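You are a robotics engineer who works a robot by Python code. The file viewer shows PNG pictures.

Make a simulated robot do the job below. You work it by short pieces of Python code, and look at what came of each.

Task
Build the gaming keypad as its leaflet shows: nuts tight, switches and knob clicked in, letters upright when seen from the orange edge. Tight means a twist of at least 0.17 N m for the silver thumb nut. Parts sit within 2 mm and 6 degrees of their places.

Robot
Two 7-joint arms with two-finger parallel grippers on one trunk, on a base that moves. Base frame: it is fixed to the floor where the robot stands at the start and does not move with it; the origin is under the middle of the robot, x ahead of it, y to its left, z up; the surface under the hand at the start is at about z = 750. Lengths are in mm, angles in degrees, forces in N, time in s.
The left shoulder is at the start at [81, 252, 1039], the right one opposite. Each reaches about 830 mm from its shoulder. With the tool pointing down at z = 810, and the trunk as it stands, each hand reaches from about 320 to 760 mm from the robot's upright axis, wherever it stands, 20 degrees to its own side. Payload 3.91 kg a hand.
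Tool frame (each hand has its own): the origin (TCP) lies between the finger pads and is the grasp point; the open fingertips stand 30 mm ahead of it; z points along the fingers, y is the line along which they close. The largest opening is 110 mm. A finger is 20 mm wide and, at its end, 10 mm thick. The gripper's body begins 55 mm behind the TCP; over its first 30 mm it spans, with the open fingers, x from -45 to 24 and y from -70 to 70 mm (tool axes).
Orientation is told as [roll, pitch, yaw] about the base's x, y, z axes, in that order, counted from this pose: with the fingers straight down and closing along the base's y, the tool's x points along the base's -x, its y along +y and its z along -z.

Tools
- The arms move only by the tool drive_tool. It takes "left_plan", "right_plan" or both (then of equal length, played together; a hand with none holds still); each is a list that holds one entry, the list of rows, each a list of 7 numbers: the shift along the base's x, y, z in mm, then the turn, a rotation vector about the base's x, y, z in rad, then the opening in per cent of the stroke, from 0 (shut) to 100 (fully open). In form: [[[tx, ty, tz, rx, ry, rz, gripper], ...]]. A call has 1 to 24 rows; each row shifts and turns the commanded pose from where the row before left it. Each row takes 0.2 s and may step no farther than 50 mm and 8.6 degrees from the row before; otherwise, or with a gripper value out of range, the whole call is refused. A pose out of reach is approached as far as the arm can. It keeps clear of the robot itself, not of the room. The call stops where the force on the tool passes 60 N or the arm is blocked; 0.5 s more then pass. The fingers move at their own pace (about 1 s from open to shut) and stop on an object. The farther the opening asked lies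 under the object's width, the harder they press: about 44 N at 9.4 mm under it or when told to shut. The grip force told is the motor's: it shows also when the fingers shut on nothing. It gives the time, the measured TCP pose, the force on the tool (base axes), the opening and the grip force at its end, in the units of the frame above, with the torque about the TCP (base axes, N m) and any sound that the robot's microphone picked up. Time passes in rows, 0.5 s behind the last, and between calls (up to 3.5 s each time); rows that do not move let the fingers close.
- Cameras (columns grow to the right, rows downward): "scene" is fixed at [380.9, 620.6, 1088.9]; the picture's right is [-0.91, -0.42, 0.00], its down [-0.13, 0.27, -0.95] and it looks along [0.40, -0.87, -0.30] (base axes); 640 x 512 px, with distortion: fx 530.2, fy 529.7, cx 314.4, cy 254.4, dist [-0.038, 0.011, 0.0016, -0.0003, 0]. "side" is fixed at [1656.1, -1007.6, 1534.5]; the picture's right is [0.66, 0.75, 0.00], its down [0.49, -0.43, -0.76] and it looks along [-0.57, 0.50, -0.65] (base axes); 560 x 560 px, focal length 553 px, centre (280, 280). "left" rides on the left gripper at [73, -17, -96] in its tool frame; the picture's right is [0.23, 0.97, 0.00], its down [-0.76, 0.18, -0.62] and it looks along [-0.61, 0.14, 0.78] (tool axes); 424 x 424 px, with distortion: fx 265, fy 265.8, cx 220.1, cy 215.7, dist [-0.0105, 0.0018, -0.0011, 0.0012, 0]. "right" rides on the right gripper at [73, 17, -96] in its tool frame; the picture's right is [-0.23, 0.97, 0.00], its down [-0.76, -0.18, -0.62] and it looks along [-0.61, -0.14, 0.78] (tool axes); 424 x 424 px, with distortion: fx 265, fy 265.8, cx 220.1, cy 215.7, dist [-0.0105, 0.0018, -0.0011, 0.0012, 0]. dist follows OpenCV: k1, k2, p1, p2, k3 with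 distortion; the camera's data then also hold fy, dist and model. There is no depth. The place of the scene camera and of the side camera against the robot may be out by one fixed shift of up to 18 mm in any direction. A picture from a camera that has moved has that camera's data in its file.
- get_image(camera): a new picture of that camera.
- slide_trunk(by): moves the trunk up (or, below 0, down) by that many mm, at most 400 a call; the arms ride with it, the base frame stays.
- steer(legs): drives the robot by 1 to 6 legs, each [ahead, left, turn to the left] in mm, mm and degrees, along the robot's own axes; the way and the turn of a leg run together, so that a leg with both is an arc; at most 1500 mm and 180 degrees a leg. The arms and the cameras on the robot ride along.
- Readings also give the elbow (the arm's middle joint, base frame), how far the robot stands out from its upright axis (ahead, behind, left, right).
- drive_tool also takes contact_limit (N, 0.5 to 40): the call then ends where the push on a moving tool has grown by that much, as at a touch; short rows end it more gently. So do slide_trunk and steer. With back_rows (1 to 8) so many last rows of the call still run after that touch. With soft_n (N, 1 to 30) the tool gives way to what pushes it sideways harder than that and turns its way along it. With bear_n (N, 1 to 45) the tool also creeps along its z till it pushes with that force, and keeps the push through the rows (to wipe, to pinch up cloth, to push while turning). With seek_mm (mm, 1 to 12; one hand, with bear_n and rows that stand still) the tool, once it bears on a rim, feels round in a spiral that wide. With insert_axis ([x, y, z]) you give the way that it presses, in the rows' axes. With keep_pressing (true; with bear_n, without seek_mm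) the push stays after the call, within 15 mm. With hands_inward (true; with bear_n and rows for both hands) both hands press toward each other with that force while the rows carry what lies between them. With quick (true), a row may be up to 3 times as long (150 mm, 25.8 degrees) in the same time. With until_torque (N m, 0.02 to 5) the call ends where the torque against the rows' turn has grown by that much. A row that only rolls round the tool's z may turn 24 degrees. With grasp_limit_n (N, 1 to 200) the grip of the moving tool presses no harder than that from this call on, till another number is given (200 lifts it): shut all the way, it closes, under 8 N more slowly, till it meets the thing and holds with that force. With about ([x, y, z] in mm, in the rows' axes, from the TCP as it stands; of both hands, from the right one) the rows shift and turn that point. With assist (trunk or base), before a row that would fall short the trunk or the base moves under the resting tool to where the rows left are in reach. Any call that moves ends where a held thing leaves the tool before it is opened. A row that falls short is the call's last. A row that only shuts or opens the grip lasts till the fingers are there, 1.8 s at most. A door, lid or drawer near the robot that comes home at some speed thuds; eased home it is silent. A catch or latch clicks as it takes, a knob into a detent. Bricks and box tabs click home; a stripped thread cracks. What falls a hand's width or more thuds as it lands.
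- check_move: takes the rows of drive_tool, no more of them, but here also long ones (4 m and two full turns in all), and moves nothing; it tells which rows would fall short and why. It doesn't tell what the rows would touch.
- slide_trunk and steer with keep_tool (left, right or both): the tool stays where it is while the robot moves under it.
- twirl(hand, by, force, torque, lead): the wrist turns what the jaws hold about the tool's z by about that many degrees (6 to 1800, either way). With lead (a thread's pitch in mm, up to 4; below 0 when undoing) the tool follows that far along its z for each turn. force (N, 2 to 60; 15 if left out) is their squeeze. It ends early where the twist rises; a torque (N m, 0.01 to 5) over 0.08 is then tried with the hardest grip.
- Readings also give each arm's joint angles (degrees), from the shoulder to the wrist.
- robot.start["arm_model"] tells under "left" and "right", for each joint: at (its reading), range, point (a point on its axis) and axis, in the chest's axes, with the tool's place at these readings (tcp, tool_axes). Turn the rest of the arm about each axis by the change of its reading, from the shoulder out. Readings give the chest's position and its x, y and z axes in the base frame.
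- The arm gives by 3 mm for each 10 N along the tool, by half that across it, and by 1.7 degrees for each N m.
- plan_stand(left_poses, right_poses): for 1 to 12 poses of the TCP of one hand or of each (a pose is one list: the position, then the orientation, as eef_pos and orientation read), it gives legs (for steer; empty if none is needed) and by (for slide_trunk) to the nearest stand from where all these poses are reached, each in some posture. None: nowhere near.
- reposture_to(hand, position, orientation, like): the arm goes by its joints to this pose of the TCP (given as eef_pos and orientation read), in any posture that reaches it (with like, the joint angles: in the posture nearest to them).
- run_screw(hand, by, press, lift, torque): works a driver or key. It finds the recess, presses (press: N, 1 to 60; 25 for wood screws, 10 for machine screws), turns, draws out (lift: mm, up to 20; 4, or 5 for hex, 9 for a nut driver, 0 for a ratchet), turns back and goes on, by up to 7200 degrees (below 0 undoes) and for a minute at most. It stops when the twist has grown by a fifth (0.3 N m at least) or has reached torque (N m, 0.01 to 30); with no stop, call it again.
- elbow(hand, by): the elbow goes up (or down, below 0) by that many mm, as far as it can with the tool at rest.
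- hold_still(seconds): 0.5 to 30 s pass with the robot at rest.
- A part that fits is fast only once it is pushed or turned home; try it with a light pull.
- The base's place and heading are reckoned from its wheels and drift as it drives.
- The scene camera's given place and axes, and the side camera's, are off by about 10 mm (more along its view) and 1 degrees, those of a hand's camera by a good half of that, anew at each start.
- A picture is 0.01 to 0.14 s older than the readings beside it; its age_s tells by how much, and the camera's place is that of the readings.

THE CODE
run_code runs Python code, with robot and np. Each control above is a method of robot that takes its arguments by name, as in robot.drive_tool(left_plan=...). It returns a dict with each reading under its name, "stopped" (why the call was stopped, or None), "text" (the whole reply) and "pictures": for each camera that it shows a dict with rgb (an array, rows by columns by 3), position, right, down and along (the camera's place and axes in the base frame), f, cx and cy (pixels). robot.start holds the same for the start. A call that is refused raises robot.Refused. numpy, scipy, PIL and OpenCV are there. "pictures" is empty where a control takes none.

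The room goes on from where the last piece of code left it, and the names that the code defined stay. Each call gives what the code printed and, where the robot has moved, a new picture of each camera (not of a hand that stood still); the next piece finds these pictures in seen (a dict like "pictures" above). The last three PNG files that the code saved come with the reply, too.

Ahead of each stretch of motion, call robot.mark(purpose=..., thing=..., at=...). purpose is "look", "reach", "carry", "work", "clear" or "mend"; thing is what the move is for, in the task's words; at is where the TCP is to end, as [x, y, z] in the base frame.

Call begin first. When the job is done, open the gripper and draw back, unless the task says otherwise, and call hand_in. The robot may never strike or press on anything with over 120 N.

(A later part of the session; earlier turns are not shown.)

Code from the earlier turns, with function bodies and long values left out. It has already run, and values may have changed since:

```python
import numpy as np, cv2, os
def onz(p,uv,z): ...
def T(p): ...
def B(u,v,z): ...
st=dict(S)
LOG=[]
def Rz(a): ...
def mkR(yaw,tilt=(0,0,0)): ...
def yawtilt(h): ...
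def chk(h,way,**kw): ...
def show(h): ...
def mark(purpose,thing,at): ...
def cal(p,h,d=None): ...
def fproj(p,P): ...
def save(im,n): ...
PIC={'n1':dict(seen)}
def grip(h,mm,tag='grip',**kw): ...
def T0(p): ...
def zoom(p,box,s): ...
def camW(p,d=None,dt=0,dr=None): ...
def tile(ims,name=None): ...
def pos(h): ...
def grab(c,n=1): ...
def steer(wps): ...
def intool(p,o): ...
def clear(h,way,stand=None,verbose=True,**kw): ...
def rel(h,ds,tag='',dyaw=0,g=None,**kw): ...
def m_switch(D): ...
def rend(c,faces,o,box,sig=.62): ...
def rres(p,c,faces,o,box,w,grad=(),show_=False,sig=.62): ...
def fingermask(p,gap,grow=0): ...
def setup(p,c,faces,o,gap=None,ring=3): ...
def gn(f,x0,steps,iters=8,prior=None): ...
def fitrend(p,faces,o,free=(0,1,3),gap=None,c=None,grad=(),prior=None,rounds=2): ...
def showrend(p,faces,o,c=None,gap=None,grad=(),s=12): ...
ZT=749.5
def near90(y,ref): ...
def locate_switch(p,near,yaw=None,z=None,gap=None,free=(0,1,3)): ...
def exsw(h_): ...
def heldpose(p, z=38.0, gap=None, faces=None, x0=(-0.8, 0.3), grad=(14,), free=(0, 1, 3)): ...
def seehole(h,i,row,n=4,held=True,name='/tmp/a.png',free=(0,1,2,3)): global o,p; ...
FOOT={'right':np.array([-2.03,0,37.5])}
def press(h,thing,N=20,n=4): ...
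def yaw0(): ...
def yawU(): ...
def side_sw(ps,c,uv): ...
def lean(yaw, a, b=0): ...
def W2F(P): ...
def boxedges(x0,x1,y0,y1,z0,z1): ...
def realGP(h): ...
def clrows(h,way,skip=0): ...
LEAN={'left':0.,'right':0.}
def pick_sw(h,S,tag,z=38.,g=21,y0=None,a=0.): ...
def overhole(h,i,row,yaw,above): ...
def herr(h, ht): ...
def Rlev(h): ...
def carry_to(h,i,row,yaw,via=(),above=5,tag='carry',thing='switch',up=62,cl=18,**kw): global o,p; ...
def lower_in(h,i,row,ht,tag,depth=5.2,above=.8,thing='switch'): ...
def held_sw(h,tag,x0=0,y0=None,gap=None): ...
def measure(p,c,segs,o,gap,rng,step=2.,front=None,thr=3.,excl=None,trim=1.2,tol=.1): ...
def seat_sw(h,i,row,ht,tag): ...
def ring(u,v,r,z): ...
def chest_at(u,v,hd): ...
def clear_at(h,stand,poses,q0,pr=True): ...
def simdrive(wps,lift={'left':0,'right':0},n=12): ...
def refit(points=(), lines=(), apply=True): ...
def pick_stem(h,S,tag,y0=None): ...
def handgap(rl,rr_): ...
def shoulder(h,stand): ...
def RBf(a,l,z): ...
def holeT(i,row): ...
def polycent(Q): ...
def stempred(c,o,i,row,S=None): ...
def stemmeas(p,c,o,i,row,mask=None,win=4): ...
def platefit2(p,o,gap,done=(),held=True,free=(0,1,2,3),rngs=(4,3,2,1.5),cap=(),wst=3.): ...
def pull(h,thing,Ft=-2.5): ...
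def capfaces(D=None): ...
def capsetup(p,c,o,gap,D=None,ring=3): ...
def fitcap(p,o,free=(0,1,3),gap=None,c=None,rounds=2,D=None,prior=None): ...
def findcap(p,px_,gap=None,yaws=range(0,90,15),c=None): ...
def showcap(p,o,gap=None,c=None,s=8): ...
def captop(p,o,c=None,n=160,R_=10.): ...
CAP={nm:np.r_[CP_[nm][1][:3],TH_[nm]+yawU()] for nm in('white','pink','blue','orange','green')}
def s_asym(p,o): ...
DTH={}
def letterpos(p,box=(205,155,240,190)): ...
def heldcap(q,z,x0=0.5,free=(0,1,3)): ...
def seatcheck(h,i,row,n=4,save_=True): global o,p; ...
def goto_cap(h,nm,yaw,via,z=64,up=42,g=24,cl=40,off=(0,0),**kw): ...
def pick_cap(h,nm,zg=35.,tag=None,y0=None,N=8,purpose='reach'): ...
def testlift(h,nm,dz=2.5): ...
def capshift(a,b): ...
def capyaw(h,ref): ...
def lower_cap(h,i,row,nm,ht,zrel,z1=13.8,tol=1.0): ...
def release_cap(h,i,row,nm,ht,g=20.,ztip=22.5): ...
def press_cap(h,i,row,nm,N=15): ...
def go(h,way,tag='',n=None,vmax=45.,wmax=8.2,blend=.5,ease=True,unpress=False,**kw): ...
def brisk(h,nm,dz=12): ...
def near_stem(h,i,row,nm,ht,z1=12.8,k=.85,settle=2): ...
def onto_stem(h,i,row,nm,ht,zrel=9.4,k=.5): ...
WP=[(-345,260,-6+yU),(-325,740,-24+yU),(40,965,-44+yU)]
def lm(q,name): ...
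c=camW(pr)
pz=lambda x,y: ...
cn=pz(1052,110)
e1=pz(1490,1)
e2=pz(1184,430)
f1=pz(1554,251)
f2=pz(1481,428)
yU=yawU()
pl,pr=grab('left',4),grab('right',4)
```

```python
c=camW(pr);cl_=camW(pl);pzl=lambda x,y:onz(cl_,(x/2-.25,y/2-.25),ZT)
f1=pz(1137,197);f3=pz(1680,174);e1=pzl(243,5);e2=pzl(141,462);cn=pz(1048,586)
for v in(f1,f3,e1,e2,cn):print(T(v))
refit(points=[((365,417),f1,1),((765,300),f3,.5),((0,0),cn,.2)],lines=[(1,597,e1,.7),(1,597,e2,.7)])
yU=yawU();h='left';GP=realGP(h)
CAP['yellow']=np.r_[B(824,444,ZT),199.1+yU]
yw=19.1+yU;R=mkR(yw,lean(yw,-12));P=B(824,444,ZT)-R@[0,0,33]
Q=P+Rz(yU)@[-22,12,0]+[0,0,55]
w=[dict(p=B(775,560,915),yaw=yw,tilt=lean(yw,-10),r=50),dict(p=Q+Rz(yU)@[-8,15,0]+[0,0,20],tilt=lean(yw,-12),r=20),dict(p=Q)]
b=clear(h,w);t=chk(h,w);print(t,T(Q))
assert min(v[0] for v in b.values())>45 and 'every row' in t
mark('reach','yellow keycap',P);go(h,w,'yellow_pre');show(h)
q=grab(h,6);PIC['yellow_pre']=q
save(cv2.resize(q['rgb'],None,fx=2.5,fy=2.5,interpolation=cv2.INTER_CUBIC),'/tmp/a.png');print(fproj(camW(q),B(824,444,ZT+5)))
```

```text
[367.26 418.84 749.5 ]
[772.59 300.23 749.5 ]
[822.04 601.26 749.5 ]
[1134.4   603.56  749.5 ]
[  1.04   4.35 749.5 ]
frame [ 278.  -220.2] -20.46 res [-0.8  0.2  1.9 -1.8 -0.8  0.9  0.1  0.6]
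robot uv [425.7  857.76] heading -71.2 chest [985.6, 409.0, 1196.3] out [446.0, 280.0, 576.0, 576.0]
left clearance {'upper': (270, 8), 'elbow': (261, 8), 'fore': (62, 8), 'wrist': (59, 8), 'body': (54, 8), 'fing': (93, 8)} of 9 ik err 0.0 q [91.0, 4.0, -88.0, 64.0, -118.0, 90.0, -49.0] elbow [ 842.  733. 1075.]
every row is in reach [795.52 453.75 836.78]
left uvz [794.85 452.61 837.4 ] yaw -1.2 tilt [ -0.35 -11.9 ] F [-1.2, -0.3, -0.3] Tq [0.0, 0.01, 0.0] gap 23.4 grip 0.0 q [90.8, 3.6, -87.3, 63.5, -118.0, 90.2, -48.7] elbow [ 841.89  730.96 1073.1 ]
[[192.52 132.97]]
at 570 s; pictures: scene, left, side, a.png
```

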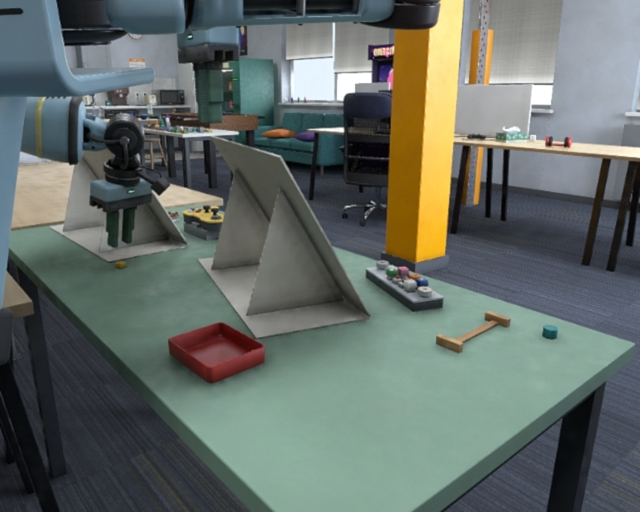

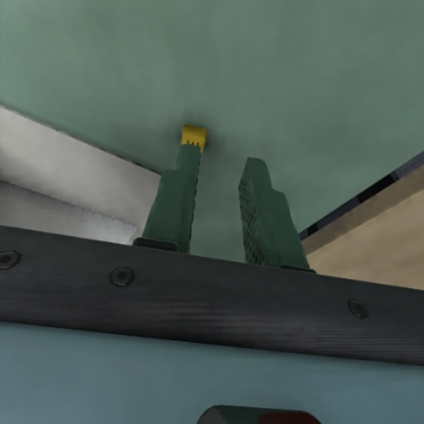

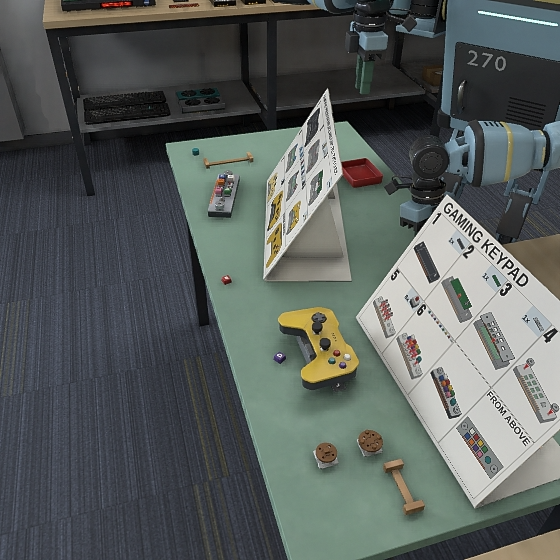

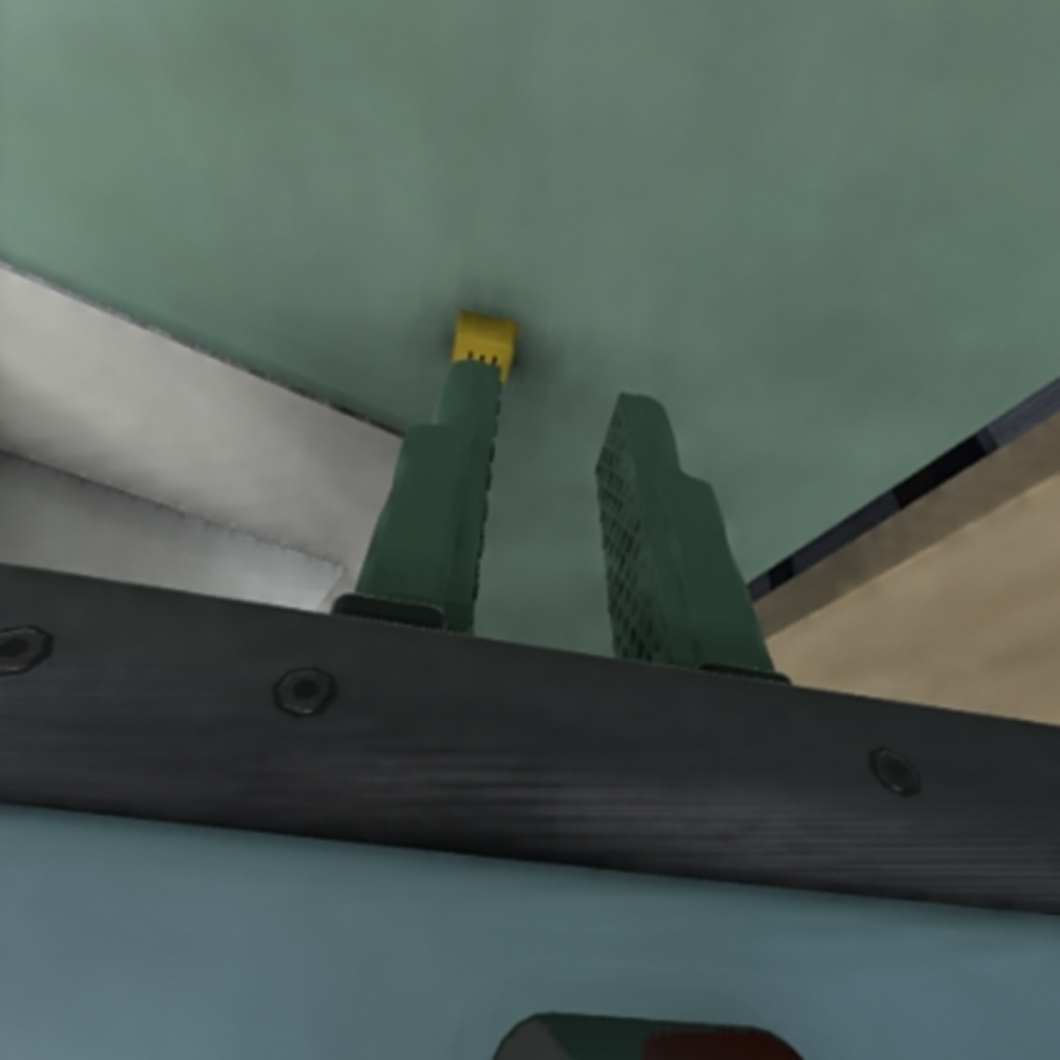

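```python
c=camW(q);pq=lambda x,y,z=ZT:onz(c,((x+.5)/2.5-.5,(y+.5)/2.5-.5),z)
print('foot edge',T(pq(5,264,ZT+1)),T(pq(400,436,ZT+1)),'rib end',T(pq(345,567,ZT+1)))
g0=pq(487,342,ZT+7)
C,e=fitcap(q,[g0[0],g0[1],ZT,CAP['yellow'][3]],gap=q['gap']);print(T(C[:3]),C[3]-yU,e);CAP['yellow']=C
tile([showcap(q,C),captop(q,C,n=300,R_=9)],'/tmp/a.png')
yw=near90(C[3],yawtilt(h)[0]);R=mkR(yw,lean(yw,-12));R0_=mkR(yw);tip=np.r_[C[:2],ZT+3.6];P=tip-R@[0,.45,30]
w1=[dict(p=P+[0,0,24]+R0_@[4,0,0],yaw=yw,tilt=lean(yw,-12),g=25,r=12)]
clear(h,w1+[dict(p=P)]);sy=R0_[:,1];print(Rz(-yU)@sy)
w2=[dict(p=P),dict(p=tip+sy*18-R@[0,.45,30],r=8),dict(p=tip+sy*48-R0_@[0,.45,30],tilt=[0,0,0])]
clear(h,w1+w2);print(chk(h,w1+w2))
```

```text
foot edge [880.46 323.37 750.5 ] [877.5  439.73 750.5 ] rib end [961.18 447.96 750.5 ]
[823.73 444.92 749.5 ] 202.9191384343964 5.477281113151269
left clearance {'upper': (259, 1), 'elbow': (250, 1), 'fore': (43, 1), 'wrist': (42, 1), 'body': (40, 0), 'fing': (85, 0)} of 2 ik err 0.0 q [87.0, -2.0, -88.0, 47.0, -119.0, 82.0, -54.0] elbow [ 811.  721. 1055.]
[-0.39  0.92  0.  ]
left clearance {'upper': (260, 1), 'elbow': (251, 1), 'fore': (42, 1), 'wrist': (41, 1), 'body': (41, 1), 'fing': (88, 0)} of 5 ik err 0.0 q [83.0, 13.0, -84.0, 70.0, -115.0, 80.0, -49.0] elbow [ 872.  783. 1038.]
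every row is in reach
at 570 s; pictures: scene, side, a.png
```

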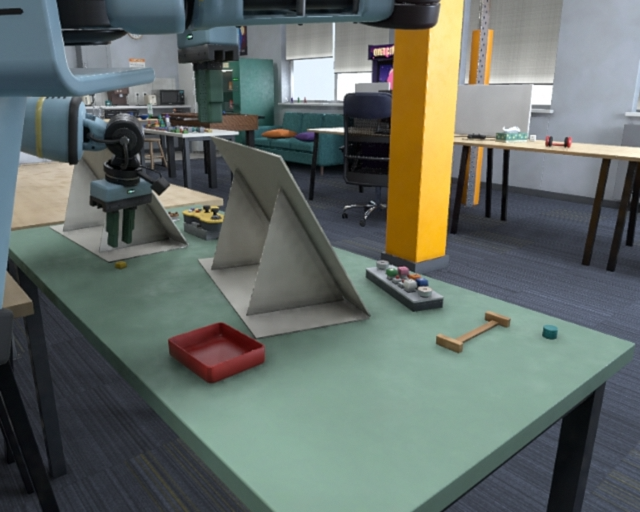

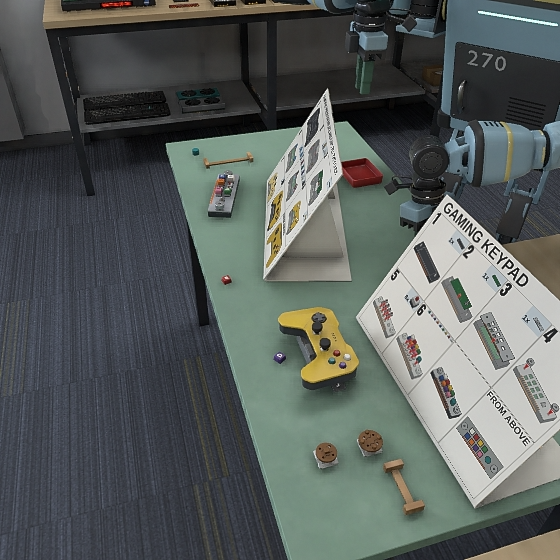

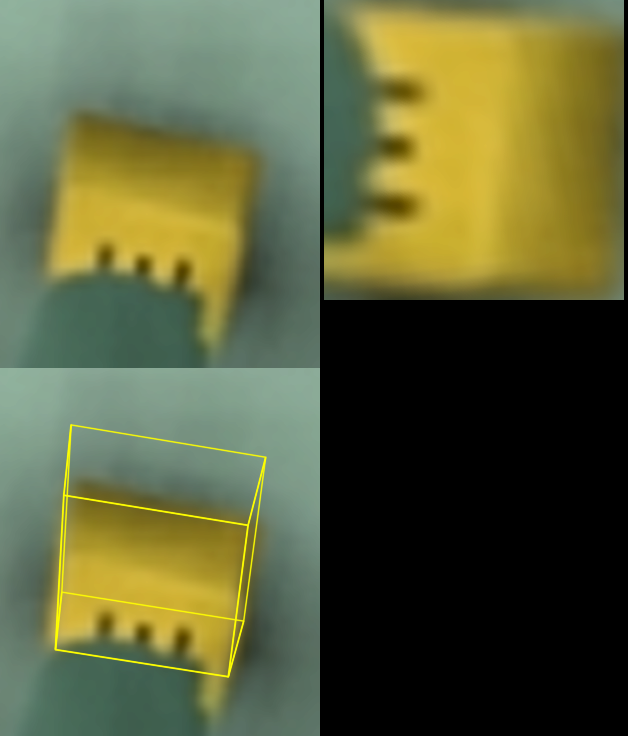

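```python
a_,b_=pq(460,311),pq(520,322);dv=(b_-a_)/np.linalg.norm(b_-a_);print(np.linalg.norm(b_-a_),T(a_),T(b_))
yw=19.1+yU;R0_=mkR(yw);R=mkR(yw,lean(yw,-12));ctr=(a_+b_)/2-R0_[:,0]*8.7;print(T(ctr))
C=np.r_[ctr,199.1+yU];CAP['yellow']=C
tip=np.r_[C[:2],ZT+3.6];P=tip-R@[0,.45,30]
w1=[dict(p=P+[0,0,22]+R0_@[4,0,0],yaw=yw,tilt=lean(yw,-12),g=26,r=12)]
b=clear(h,w1+[dict(p=P)]);assert min(v[0] for v in b.values())>30
go(h,w1,'yellow_pre2',vmax=20);show(h)
q=grab(h,6);PIC['yellow_pre2']=q
C,e=fitcap(q,C,gap=q['gap']);print(T(C[:3]),C[3]-yU,e,intool(q,C).round(2));CAP['yellow']=C
tile([showcap(q,C),captop(q,C,n=300,R_=9),zoom(grab('side',4),(370,110,490,250),5)],'/tmp/a.png')
```

```text
17.296396628748838 [824.29 436.45 749.5 ] [817.9  452.52 749.5 ]
[829.31 447.33 749.5 ]
left clearance {'upper': (263, 1), 'elbow': (254, 1), 'fore': (42, 1), 'wrist': (39, 1), 'body': (40, 0), 'fing': (85, 0)} of 2 ik err 0.0 q [87.0, -0.0, -89.0, 49.0, -119.0, 82.0, -57.0] elbow [ 819.  726. 1055.]
left uvz [819.49 443.31 804.99] yaw -1.2 tilt [ -0.35 -11.9 ] F [0.7, -0.3, 0.5] Tq [-0.01, 0.0, 0.02] gap 25.4 grip 0.1 q [89.2, 1.4, -88.2, 53.4, -118.7, 84.8, -54.9] elbow [ 830.3  727.7 1063.6]
[828.92 447.01 749.5 ] 198.50845337825797 7.744155529092488 [ 1.94  0.09 56.58]
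at 571 s; pictures: scene, left, side, a.png
```

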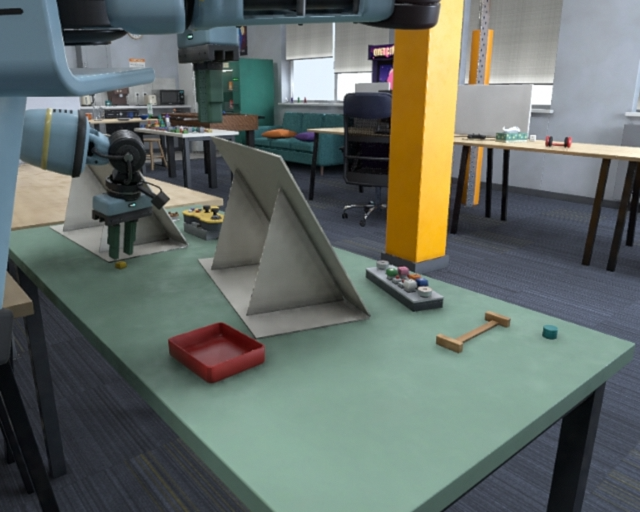

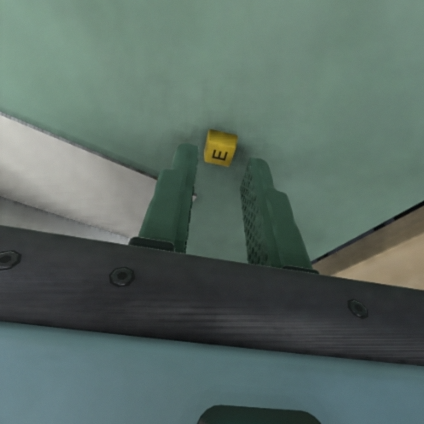

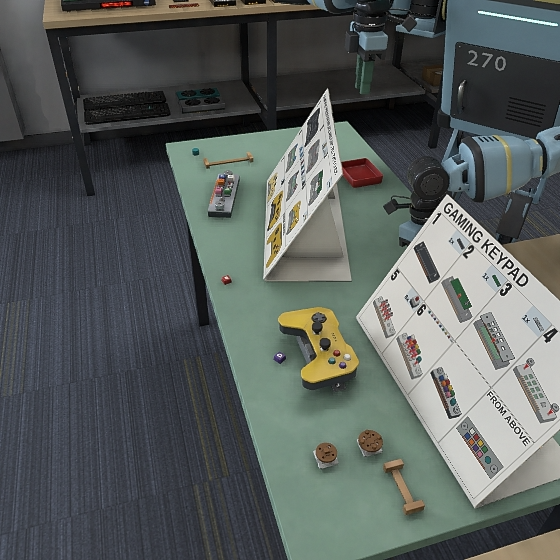

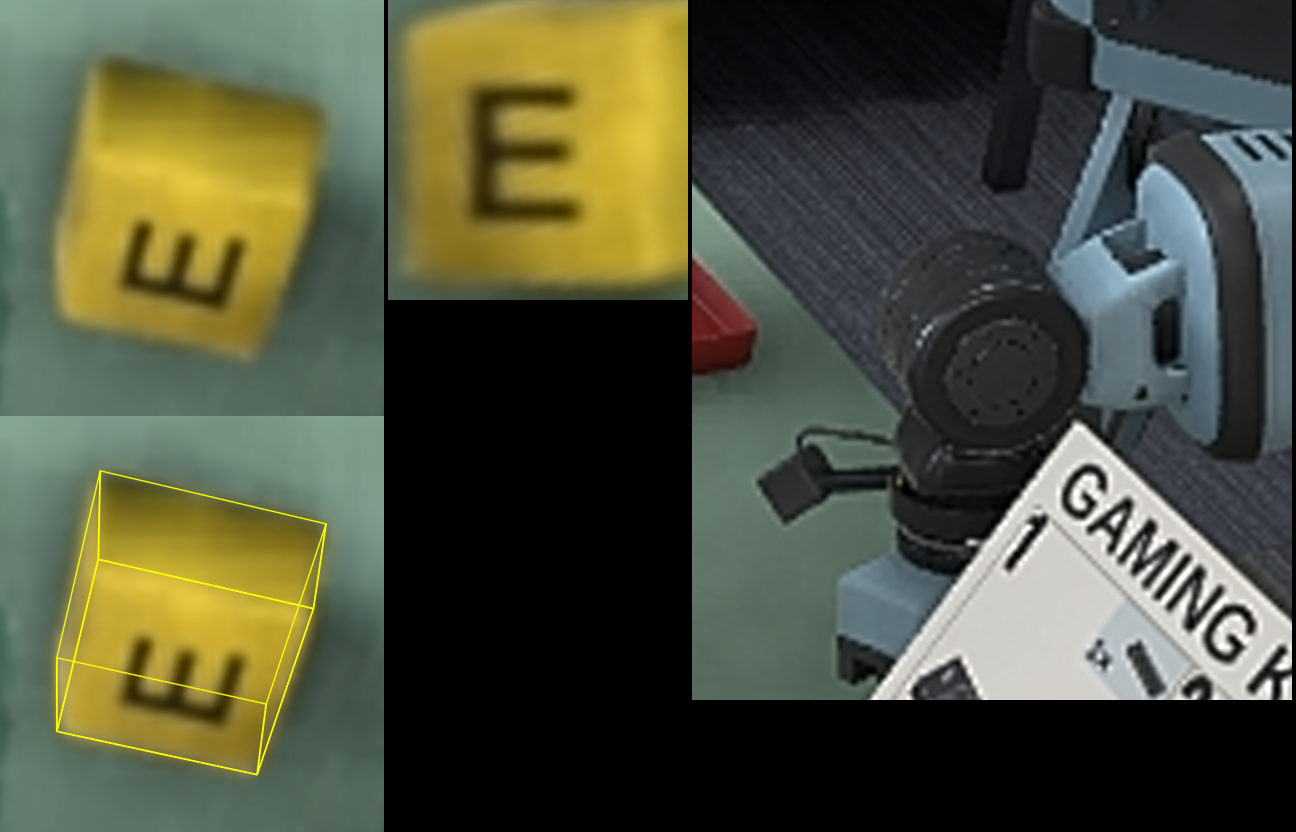

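```python
yw=near90(C[3],yawtilt(h)[0]);R0_=mkR(yw);R=mkR(yw,lean(yw,-12));sy=R0_[:,1]
tip=np.r_[C[:2],ZT+4.2];P=tip-R@[0,.45-1.5,30]
mark('reach','yellow keycap',P)
r=go(h,[dict(p=P,yaw=yw,tilt=lean(yw,-12),g=24.5)],'yellow_down',vmax=7,contact_limit=3);show(h)
q=grab(h,4);C,e=fitcap(q,C,gap=q['gap']);print(intool(q,C).round(2),T(C[:3]));CAP['yellow']=C;PIC['yellow_a']=q
assert not r['stopped'] and abs(intool(q,C)[1])<3.2
tip=np.r_[C[:2],ZT+4.2];tip2=np.r_[C[:2],ZT+3.4]
w2=[dict(p=tip+sy*20-R@[0,.45,30],r=8),dict(p=tip2+sy*48-R0_@[0,.45,30],tilt=[0,0,0])]
b=clear(h,w2);assert min(v[0] for v in b.values())>30
mark('work','yellow keycap',w2[-1]['p']);go(h,w2,'yellow_sweep',vmax=9,wmax=3);show(h)
q2=grab(h,4);C=np.r_[C[:3]+sy*44.5,C[3]];C,e=fitcap(q2,C,gap=q2['gap']);print(intool(q2,C).round(2),T(C[:3]),C[3]-yU,e,'dyaw',near90(C[3],yw)-yawtilt(h)[0]);CAP['yellow']=C
tile([zoom(x,(175,115,275,215),6) for x in(q,q2)]+[showcap(q2,C,s=6)],'/tmp/a.png')
```

```text
left uvz [822.89 446.43 783.03] yaw -2.4 tilt [ -0.41 -12.29] F [-0.2, 0.4, 0.2] Tq [-0.03, -0.01, 0.01] gap 25.9 grip 0.1 q [87.5, 0.8, -89.3, 50.5, -119.4, 82.2, -57.0] elbow [ 821.79  728.48 1058.6 ]
[ 1.86 -1.55 34.15] [828.69 446.82 749.5 ]
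left clearance {'upper': (291, 0), 'elbow': (282, 0), 'fore': (59, 0), 'wrist': (49, 0), 'body': (70, 0), 'fing': (118, 0)} of 2 ik err 0.0 q [84.0, 14.0, -85.0, 70.0, -114.0, 80.0, -55.0] elbow [ 877.  786. 1041.]
left uvz [814.18 491.94 782.87] yaw -2.6 tilt [0.3  0.09] F [0.5, -0.7, -0.3] Tq [-0.01, 0.01, -0.04] gap 24.9 grip 0.1 q [84.0, 14.1, -84.8, 69.3, -113.9, 79.6, -54.9] elbow [ 876.37  785.88 1042.6 ]
[ 0.3  -3.41 32.86] [815.39 488.47 749.5 ] 197.30454528147118 7.064997745388962 dyaw -0.5575547183591212
at 574 s; pictures: scene, left, side, a.png
```

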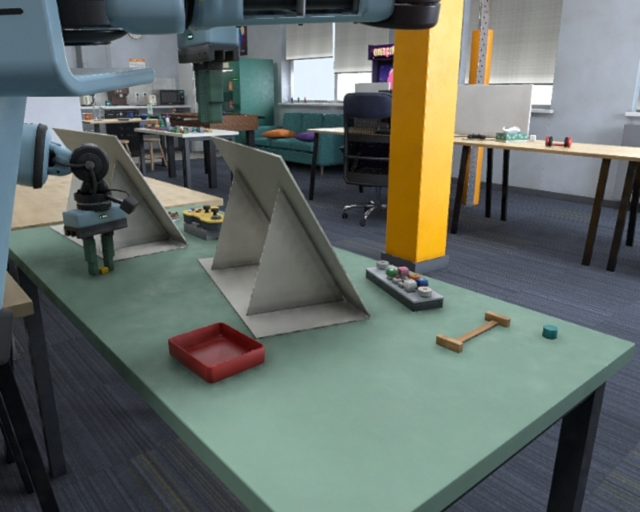

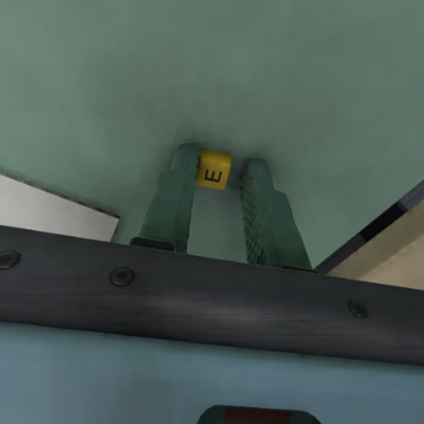

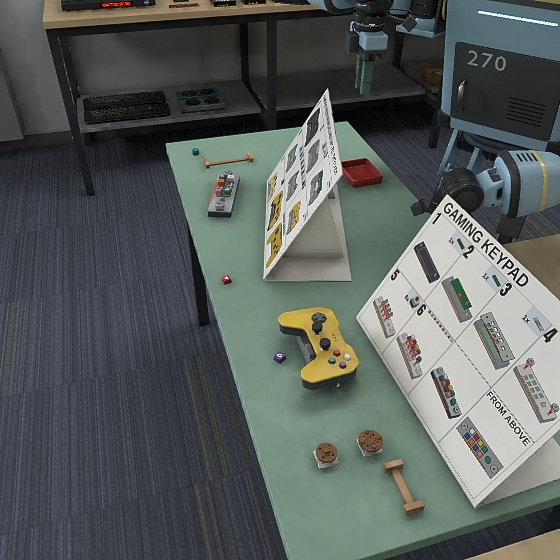

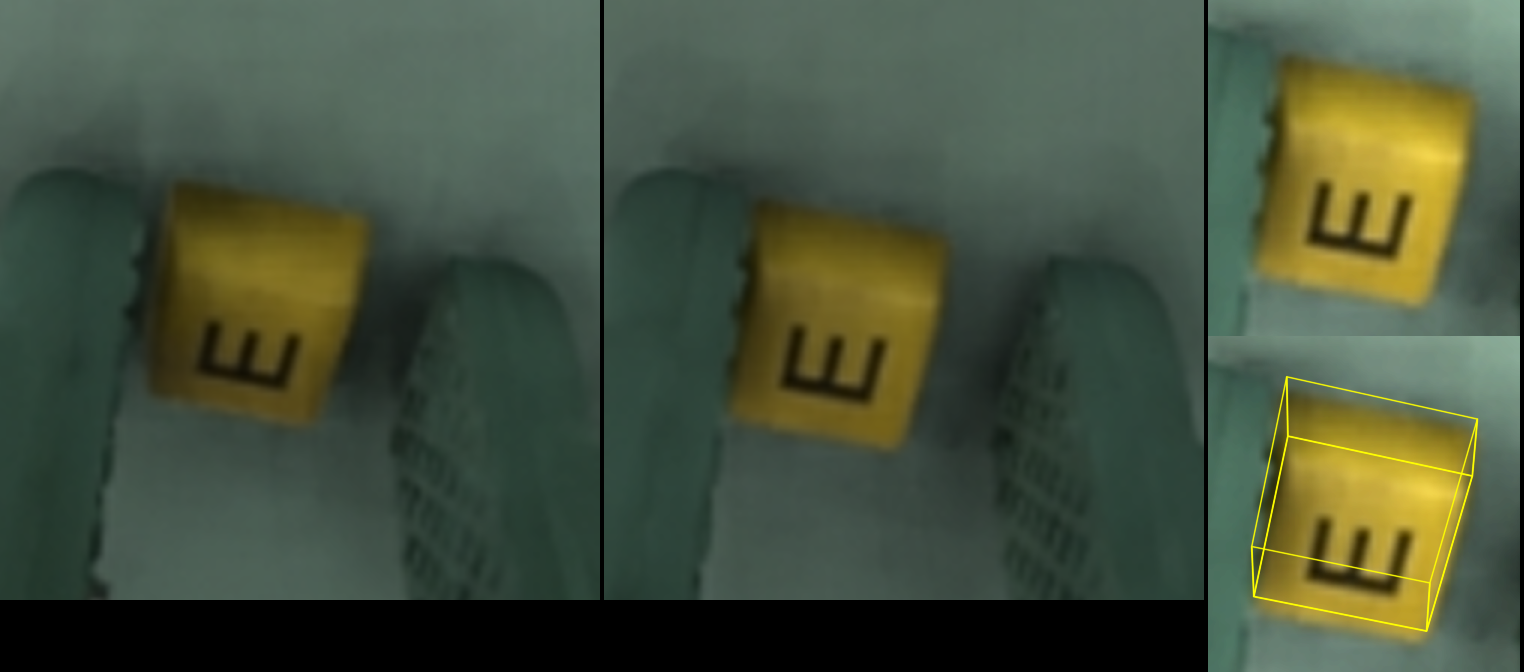

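```python
d=mkR(yawtilt(h)[0])@[-.5,-3.3,0];mark('reach','yellow keycap',pos(h)+d)
rel(h,[d],'yellow_centre');q=grab(h,4);PIC['yellow_open']=q;show(h)
grip(h,0);show(h);PIC['yellow_held']=grab(h,4)
print(brisk(h,'yellow'))
tile([zoom(PIC[k],(185,125,265,215),6) for k in('green_up','yellow_held','yellow_up')],'/tmp/b.png')
```

```text
left uvz [816.28 488.79 782.69] yaw -2.6 tilt [0.3  0.09] F [0.4, 0.9, 0.5] Tq [0.0, -0.01, 0.02] gap 24.9 grip 0.1 q [84.2, 13.8, -84.7, 68.5, -113.8, 79.6, -55.4] elbow [ 877.12  782.42 1041.8 ]
left uvz [816.3  488.84 782.94] yaw -2.6 tilt [0.3  0.09] F [-1.2, 0.0, -0.6] Tq [-0.03, 0.02, -0.01] gap 16.5 grip 8.8 q [84.2, 13.8, -84.7, 68.6, -113.8, 79.6, -55.3] elbow [ 876.35  781.92 1045.4 ]
left uvz [815.7  489.36 795.6 ] yaw -2.6 tilt [0.2  0.09] F [1.2, -0.5, 1.0] Tq [0.04, -0.03, 0.01] gap 16.5 grip 8.8 q [85.1, 14.5, -84.4, 70.5, -113.3, 80.8, -54.5] elbow [ 878.95  785.24 1046.5 ]
shift [0.   0.   0.99] gap 16.5 16.5
True
at 577 s; pictures: scene, left, side, a.png, b.png
```

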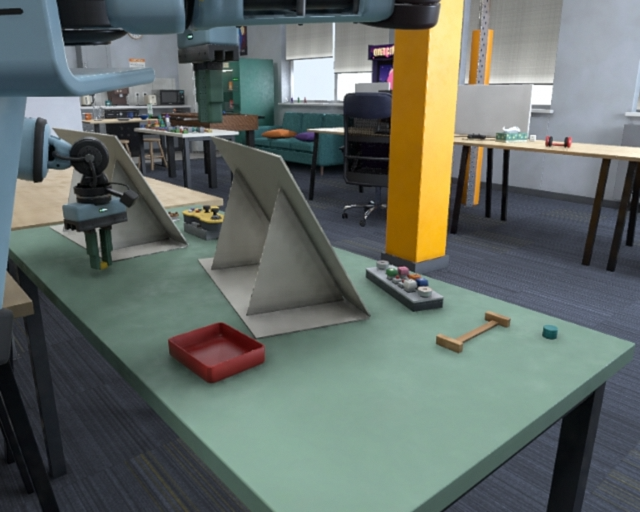

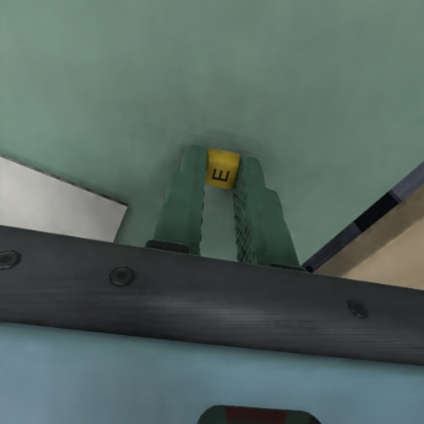

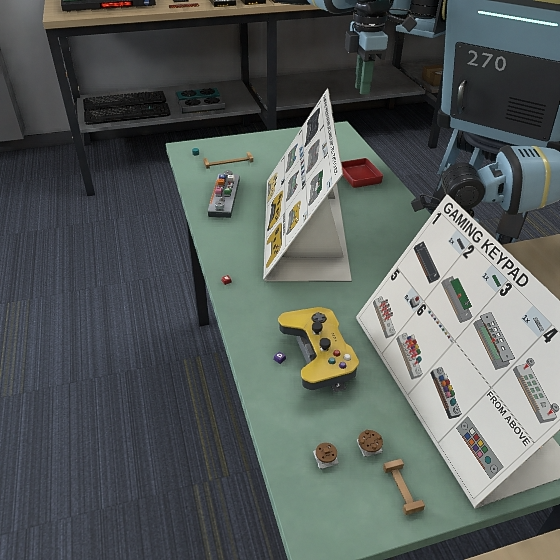

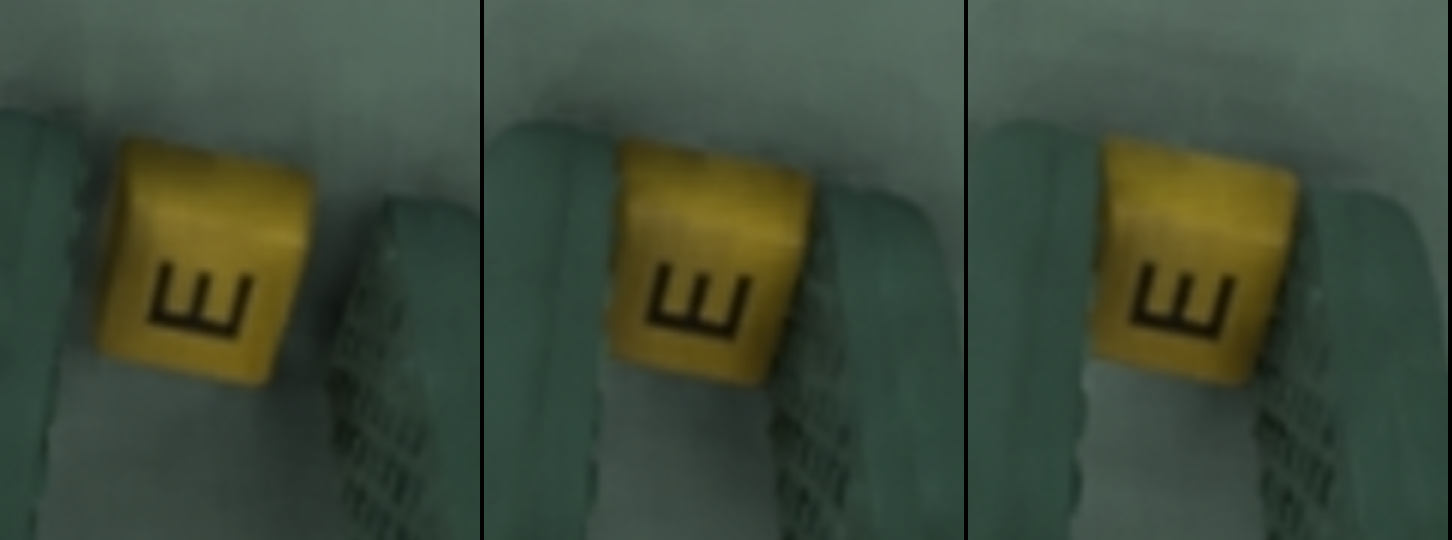

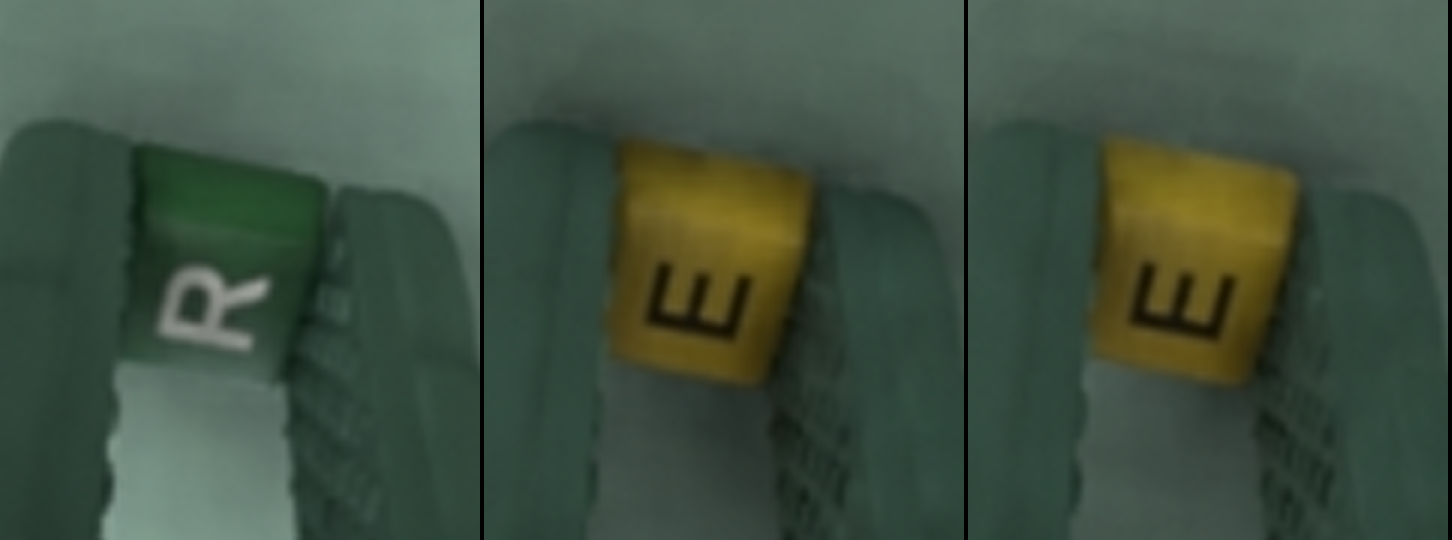

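```python
FOOT[h]=np.array([-.1,.45,33.3]);LEAN[h]=0.;DTH[h]=-180.
hd=st['robot x, y, heading'][2]
w=[dict(p=pos(h)+Rz(yU)@[-8,30,0]+[0,0,45],r=35),dict(p=B(815,620,925),r=60),dict(p=RBf(380,230,960),yaw=hd+70)]
b=clear(h,w);t=chk(h,w);print(t);assert min(v[0] for v in b.values())>40 and 'every row' in t
mark('carry','yellow keycap',RBf(380,230,960));go(h,w,'yellow_back');show(h)
q=grab(h,3);print(capshift(PIC['yellow_held'],q).round(2))
sd=grab('side',2);cs=cal(sd) if False else sd
for px_ in((90,195),(271,148)):print('bench leg',T0(onz(sd,px_,0)))
WP=[(40,965,-42+yU),(-325,740,-24+yU),(-365,130,8+yU),(-230,-280,50+yU),(250,-365,84+yU)]
simdrive(WP+[(448,-264,90+yU)])
for hh,pts in(('left',[(362,120,820,160),(92,76,785,150),(407,92,815,150)]),('right',[(692,40,783,13.3),(692,40,783,103.3),(341,127,820,70),(341,127,820,160),(938,87,783,90),(355,99,820,70)])):
    for u,v,z,yy in pts: print((u,v,yy),end=' ');clear_at(hh,(448,-264,90+yU),[(B(u,v,z),mkR(yy+yU))]*2,[80,40,-75,100,-110,80,-30] if hh=='left' else [100,50,-90,110,-100,85,-30])
```

```text
left clearance {'upper': (326, 0), 'elbow': (317, 0), 'fore': (75, 0), 'wrist': (50, 0), 'body': (80, 0), 'fing': (136, 0)} of 8 ik err 0.0 q [92.0, 55.0, -75.0, 127.0, -99.0, 96.0, -40.0] elbow [ 978.  986. 1125.]
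every row is in reach
STOPPED: stopped in row 3 (left hand): the held thing left the tool; the commanded pose is now the measured one
left uvz [812.11 508.52 823.36] yaw -2.2 tilt [ 0.3  -0.11] F [-1.3, -0.6, 0.0] Tq [0.02, 0.01, -0.01] gap 5.1 grip 0.0 q [86.5, 18.8, -83.7, 80.0, -112.6, 84.3, -49.9] elbow [ 899.94  801.93 1058.5 ]
[ 1.2  -7.    0.35]
bench leg [-1048.89  -353.98     0.  ]
bench leg [-1282.19   691.       0.  ]
leg -344 -205 9 min table dist 272
leg -184 -389 18 min table dist 309
leg 46 -618 32 min table dist 354
leg -83 -434 42 min table dist 345
leg 111 -482 34 min table dist 348
leg 111 -193 6 min table dist 264
{'desk': 340, 'left arm': 41, 'left hand': 1, 'right arm': 176, 'right hand': 65}
(362, 120, 160) left (448, -264, np.float64(69.53763820011731)) {'upper': 348, 'elbow': 339, 'fore': 175, 'wrist': 126, 'body': 90} err 0.0 q [80, 29, -86, 110, -120, 89, -29] elbow [  63.   46. 1032.]
(92, 76, 150) left (448, -264, np.float64(69.53763820011731)) {'upper': 559, 'elbow': 585, 'fore': 325, 'wrist': 259, 'body': 220} err 0.0 q [71, 72, -85, 119, -118, 67, -68] elbow [-111. -116. 1107.]
(407, 92, 150) left (448, -264, np.float64(69.53763820011731)) {'upper': 314, 'elbow': 305, 'fore': 179, 'wrist': 137, 'body': 97} err 0.0 q [80, 22, -89, 110, -121, 89, -32] elbow [ 101.   57. 1023.]
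(692, 40, 13.3) right (448, -264, np.float64(69.53763820011731)) {'upper': 250, 'elbow': 241, 'fore': 135, 'wrist': 94, 'body': 54} err 0.0 q [82, 58, -103, 128, -127, 72, -26] elbow [ 967.  -45. 1084.]
(692, 40, 103.3) right (448, -264, np.float64(69.53763820011731)) {'upper': 268, 'elbow': 259, 'fore': 134, 'wrist': 94, 'body': 66} err 0.0 q [95, 55, -118, 128, -125, 66, -110] elbow [ 959.  -18. 1116.]
(341, 127, 70) right (448, -264, np.float64(69.53763820011731)) {'upper': 149, 'elbow': 140, 'fore': 145, 'wrist': 126, 'body': 103} err 0.0 q [93, -6, -100, 80, -107, 79, -71] elbow [ 640.   92. 1078.]
(341, 127, 160) right (448, -264, np.float64(69.53763820011731)) {'upper': 154, 'elbow': 145, 'fore': 149, 'wrist': 126, 'body': 89} err 0.0 q [96, -6, -104, 80, -103, 75, -160] elbow [ 636.   96. 1095.]
(938, 87, 90) right (448, -264, np.float64(69.53763820011731)) {'upper': 363, 'elbow': 354, 'fore': 129, 'wrist': 37, 'body': 21} err 0.0 q [88, 81, -103, 104, -104, 56, -153] elbow [1026. -149. 1151.]
(355, 99, 70) right (448, -264, np.float64(69.53763820011731)) {'upper': 142, 'elbow': 133, 'fore': 142, 'wrist': 146, 'body': 123} err 0.0 q [92, -3, -102, 88, -109, 79, -66] elbow [ 656.   94. 1076.]
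at 578 s; pictures: scene, left, side
```

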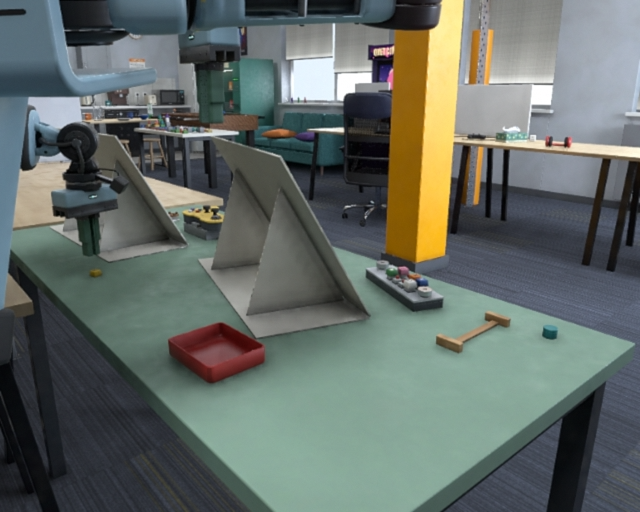

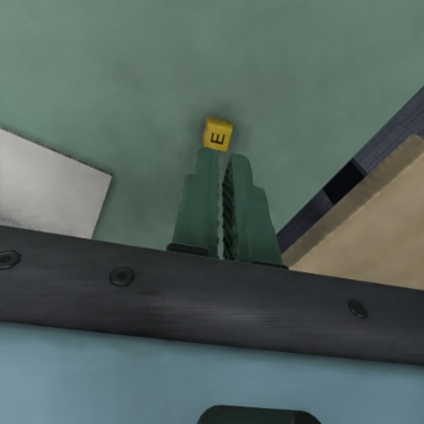

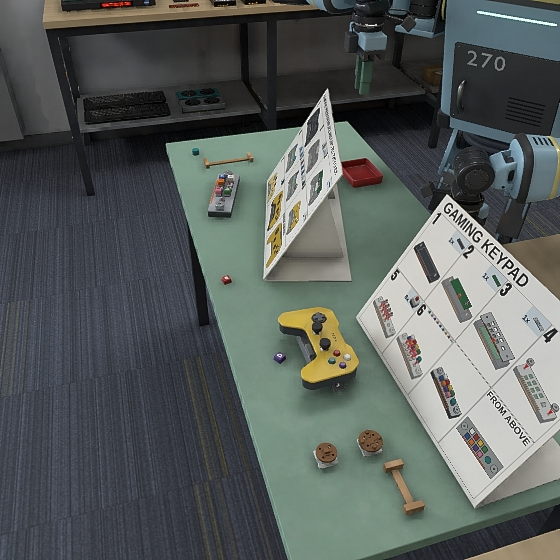

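```python
for t,r in LOG[-5:]:
    print('%-14s t %.1f uvz %s gap %.1f grip %.1f F %s ori %s %s'%(t,r['time_s'],T(r['left_eef_pos']),r['left_finger_gap'],r['left_grip_force'],r['left_force'],r['left_orientation'],r['left_joint angles']))
print(LOG[-1][1]['text'][:300],'...',LOG[-1][1]['text'][-300:])
q=grab(h,6);C,e=findcap(q,(218,134),gap=q['gap']);C[3]=near90(C[3],197+yU);print(T(C[:3]),C[3]-yU,e,intool(q,C));CAP['yellow']=C
tile([showcap(q,C),captop(q,C,n=300,R_=9)],'/tmp/a.png')
print([(k,[round(float(v),1) for v in T(PIC[k]['tcp'])]) for k in PIC if k.endswith('_held') and k.split('_')[0] in CAP])
```

```text
yellow_sweep   t 574.4 uvz [815.67 492.02 782.8 ] gap 24.9 grip 0.1 F [0.5, -0.7, -0.3] ori [0.3, 0.1, -2.6] [84.0, 14.1, -84.8, 69.3, -113.9, 79.6, -54.9]
yellow_centre  t 575.2 uvz [816.51 488.91 784.  ] gap 24.9 grip 0.1 F [0.4, 0.9, 0.5] ori [0.3, 0.1, -2.6] [84.2, 13.8, -84.7, 68.5, -113.8, 79.6, -55.4]
grip           t 576.7 uvz [816.44 489.1  784.3 ] gap 16.5 grip 8.8 F [-1.2, 0.0, -0.6] ori [0.3, 0.1, -2.6] [84.2, 13.8, -84.7, 68.6, -113.8, 79.6, -55.3]
yellow_lift    t 577.4 uvz [815.7  489.36 795.6 ] gap 16.5 grip 8.8 F [1.2, -0.5, 1.0] ori [0.2, 0.1, -2.6] [85.1, 14.5, -84.4, 70.5, -113.3, 80.8, -54.5]
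yellow_back    t 578.3 uvz [811.9  507.26 822.5 ] gap 5.1 grip 0.0 F [-1.3, -0.6, 0.0] ori [0.3, -0.1, -2.2] [86.5, 18.8, -83.7, 80.0, -112.6, 84.3, -49.9]
time_s: 578.3
left_eef_pos: [1216.0, -28.8, 822.5]
left_orientation: [0.3, -0.1, -2.2]
left_force: [-1.3, -0.6, 0.0]
left_ft_torque: [0.02, 0.01, -0.01]
left_finger_gap: 5.1
left_grip_force: 0.0
left_joint angles: [86.5, 18.8, -83.7, 80.0, -112.6, 84.3, -49.9]
left_elbow: [1401.5, 216.5, 1058.5]
rig ... 578.0, 280.0, 400.0, 577.0]
chest position: [984.8, 407.2, 1195.8]
chest axes: [[0.2986, -0.8835, -0.3609], [0.9474, 0.3199, 0.0006], [0.1149, -0.3421, 0.9326]]
stops so far: 4, the hardest at 91 N
stopped in row 3 (left hand): the held thing left the tool; the commanded pose is now the measured one
[810.3  506.14 749.5 ] 197.91589160720028 3.9917745091644754 [ 2.64 -1.88 73.7 ]
[('orange_held', [53.4, 393.0, 788.0]), ('blue_held', [50.2, 303.3, 783.6]), ('white_held', [279.8, 41.5, 783.0]), ('green_held', [168.6, 502.7, 782.4]), ('pink_held', [193.9, 354.6, 784.2]), ('yellow_held', [816.3, 488.9, 782.9])]
at 578 s; pictures: a.png
```

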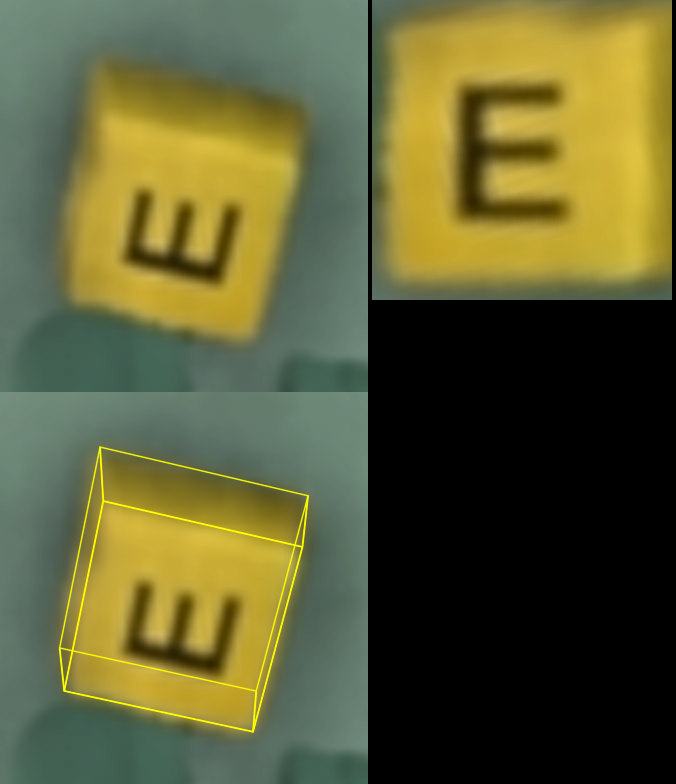

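```python
yaw=near90(C[3],yawtilt(h)[0]);mark('mend','yellow keycap',np.r_[C[:2],ZT+33])
go(h,[dict(p=np.r_[C[:2],ZT+55]-mkR(yaw)@[0,.45,0],yaw=yaw,tilt=[0,0,0],g=24.)],'yellow_pre3',vmax=12);show(h)
q=grab(h,4);C,e=fitcap(q,C,gap=q['gap']);print(T(C[:3]),C[3]-yU,intool(q,C).round(2));CAP['yellow']=C
assert q['gap']>22
f=pick_cap(h,'yellow',zg=33.0,N=10,purpose='mend');print(f,DTH)
if f is not None: print(brisk(h,'yellow',dz=10))
tile([zoom(PIC[k],(185,125,265,215),6) for k in('green_up','yellow_held','yellow_up')],'/tmp/a.png')
for t,r in LOG[-3:]:print('%-14s t %.1f uvz %s gap %.1f grip %.1f F %s'%(t,r['time_s'],T(r['left_eef_pos']),r['left_finger_gap'],r['left_grip_force'],r['left_force']))
```

```text
left uvz [809.78 506.16 804.11] yaw -2.8 tilt [-0.19  0.31] F [-0.1, 0.9, 0.3] Tq [0.02, 0.0, 0.02] gap 23.7 grip 0.1 q [85.0, 17.8, -84.4, 77.6, -113.6, 82.0, -51.3] elbow [ 892.96  798.05 1046.  ]
[810.66 505.16 749.5 ] 197.807874278018 [-0.94 -1.28 54.61]
in tool [ 0.16  0.97 32.63] free z [-0.96  1.31 34.73] dyaw 0.5 F [0.0, -0.8, 0.1]
left uvz [810.87 504.64 782.31] yaw -2.9 tilt [-0.21 -0.29] F [0.2, 0.0, 1.9] Tq [0.0, 0.0, 0.02] gap 16.9 grip 9.2 q [83.7, 16.4, -85.5, 74.3, -115.0, 79.8, -52.4] elbow [ 883.11  798.42 1040.2 ]
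held [ 0.5  -0.42 32.63  3.97]
[ 0.16  0.45 32.63] {'left': np.float64(180.0)}
left uvz [810.82 504.59 792.26] yaw -2.9 tilt [-0.21 -0.29] F [0.4, 0.0, -0.2] Tq [0.03, -0.02, 0.01] gap 16.8 grip 8.7 q [84.4, 17.0, -85.2, 75.7, -114.5, 80.8, -51.8] elbow [ 886.78  797.45 1044.9 ]
shift [ 0.   -0.6   0.99] gap 16.9 16.8
False
yellow_down    t 580.0 uvz [810.9  505.07 782.2 ] gap 23.7 grip 0.2 F [0.0, -0.8, 0.1]
grip           t 580.7 uvz [810.62 504.11 783.2 ] gap 16.9 grip 9.2 F [0.2, 0.0, 1.9]
yellow_lift    t 581.4 uvz [811.22 504.23 792.2 ] gap 16.8 grip 8.7 F [0.4, 0.0, -0.2]
at 581 s; pictures: scene, left, side, a.png
```

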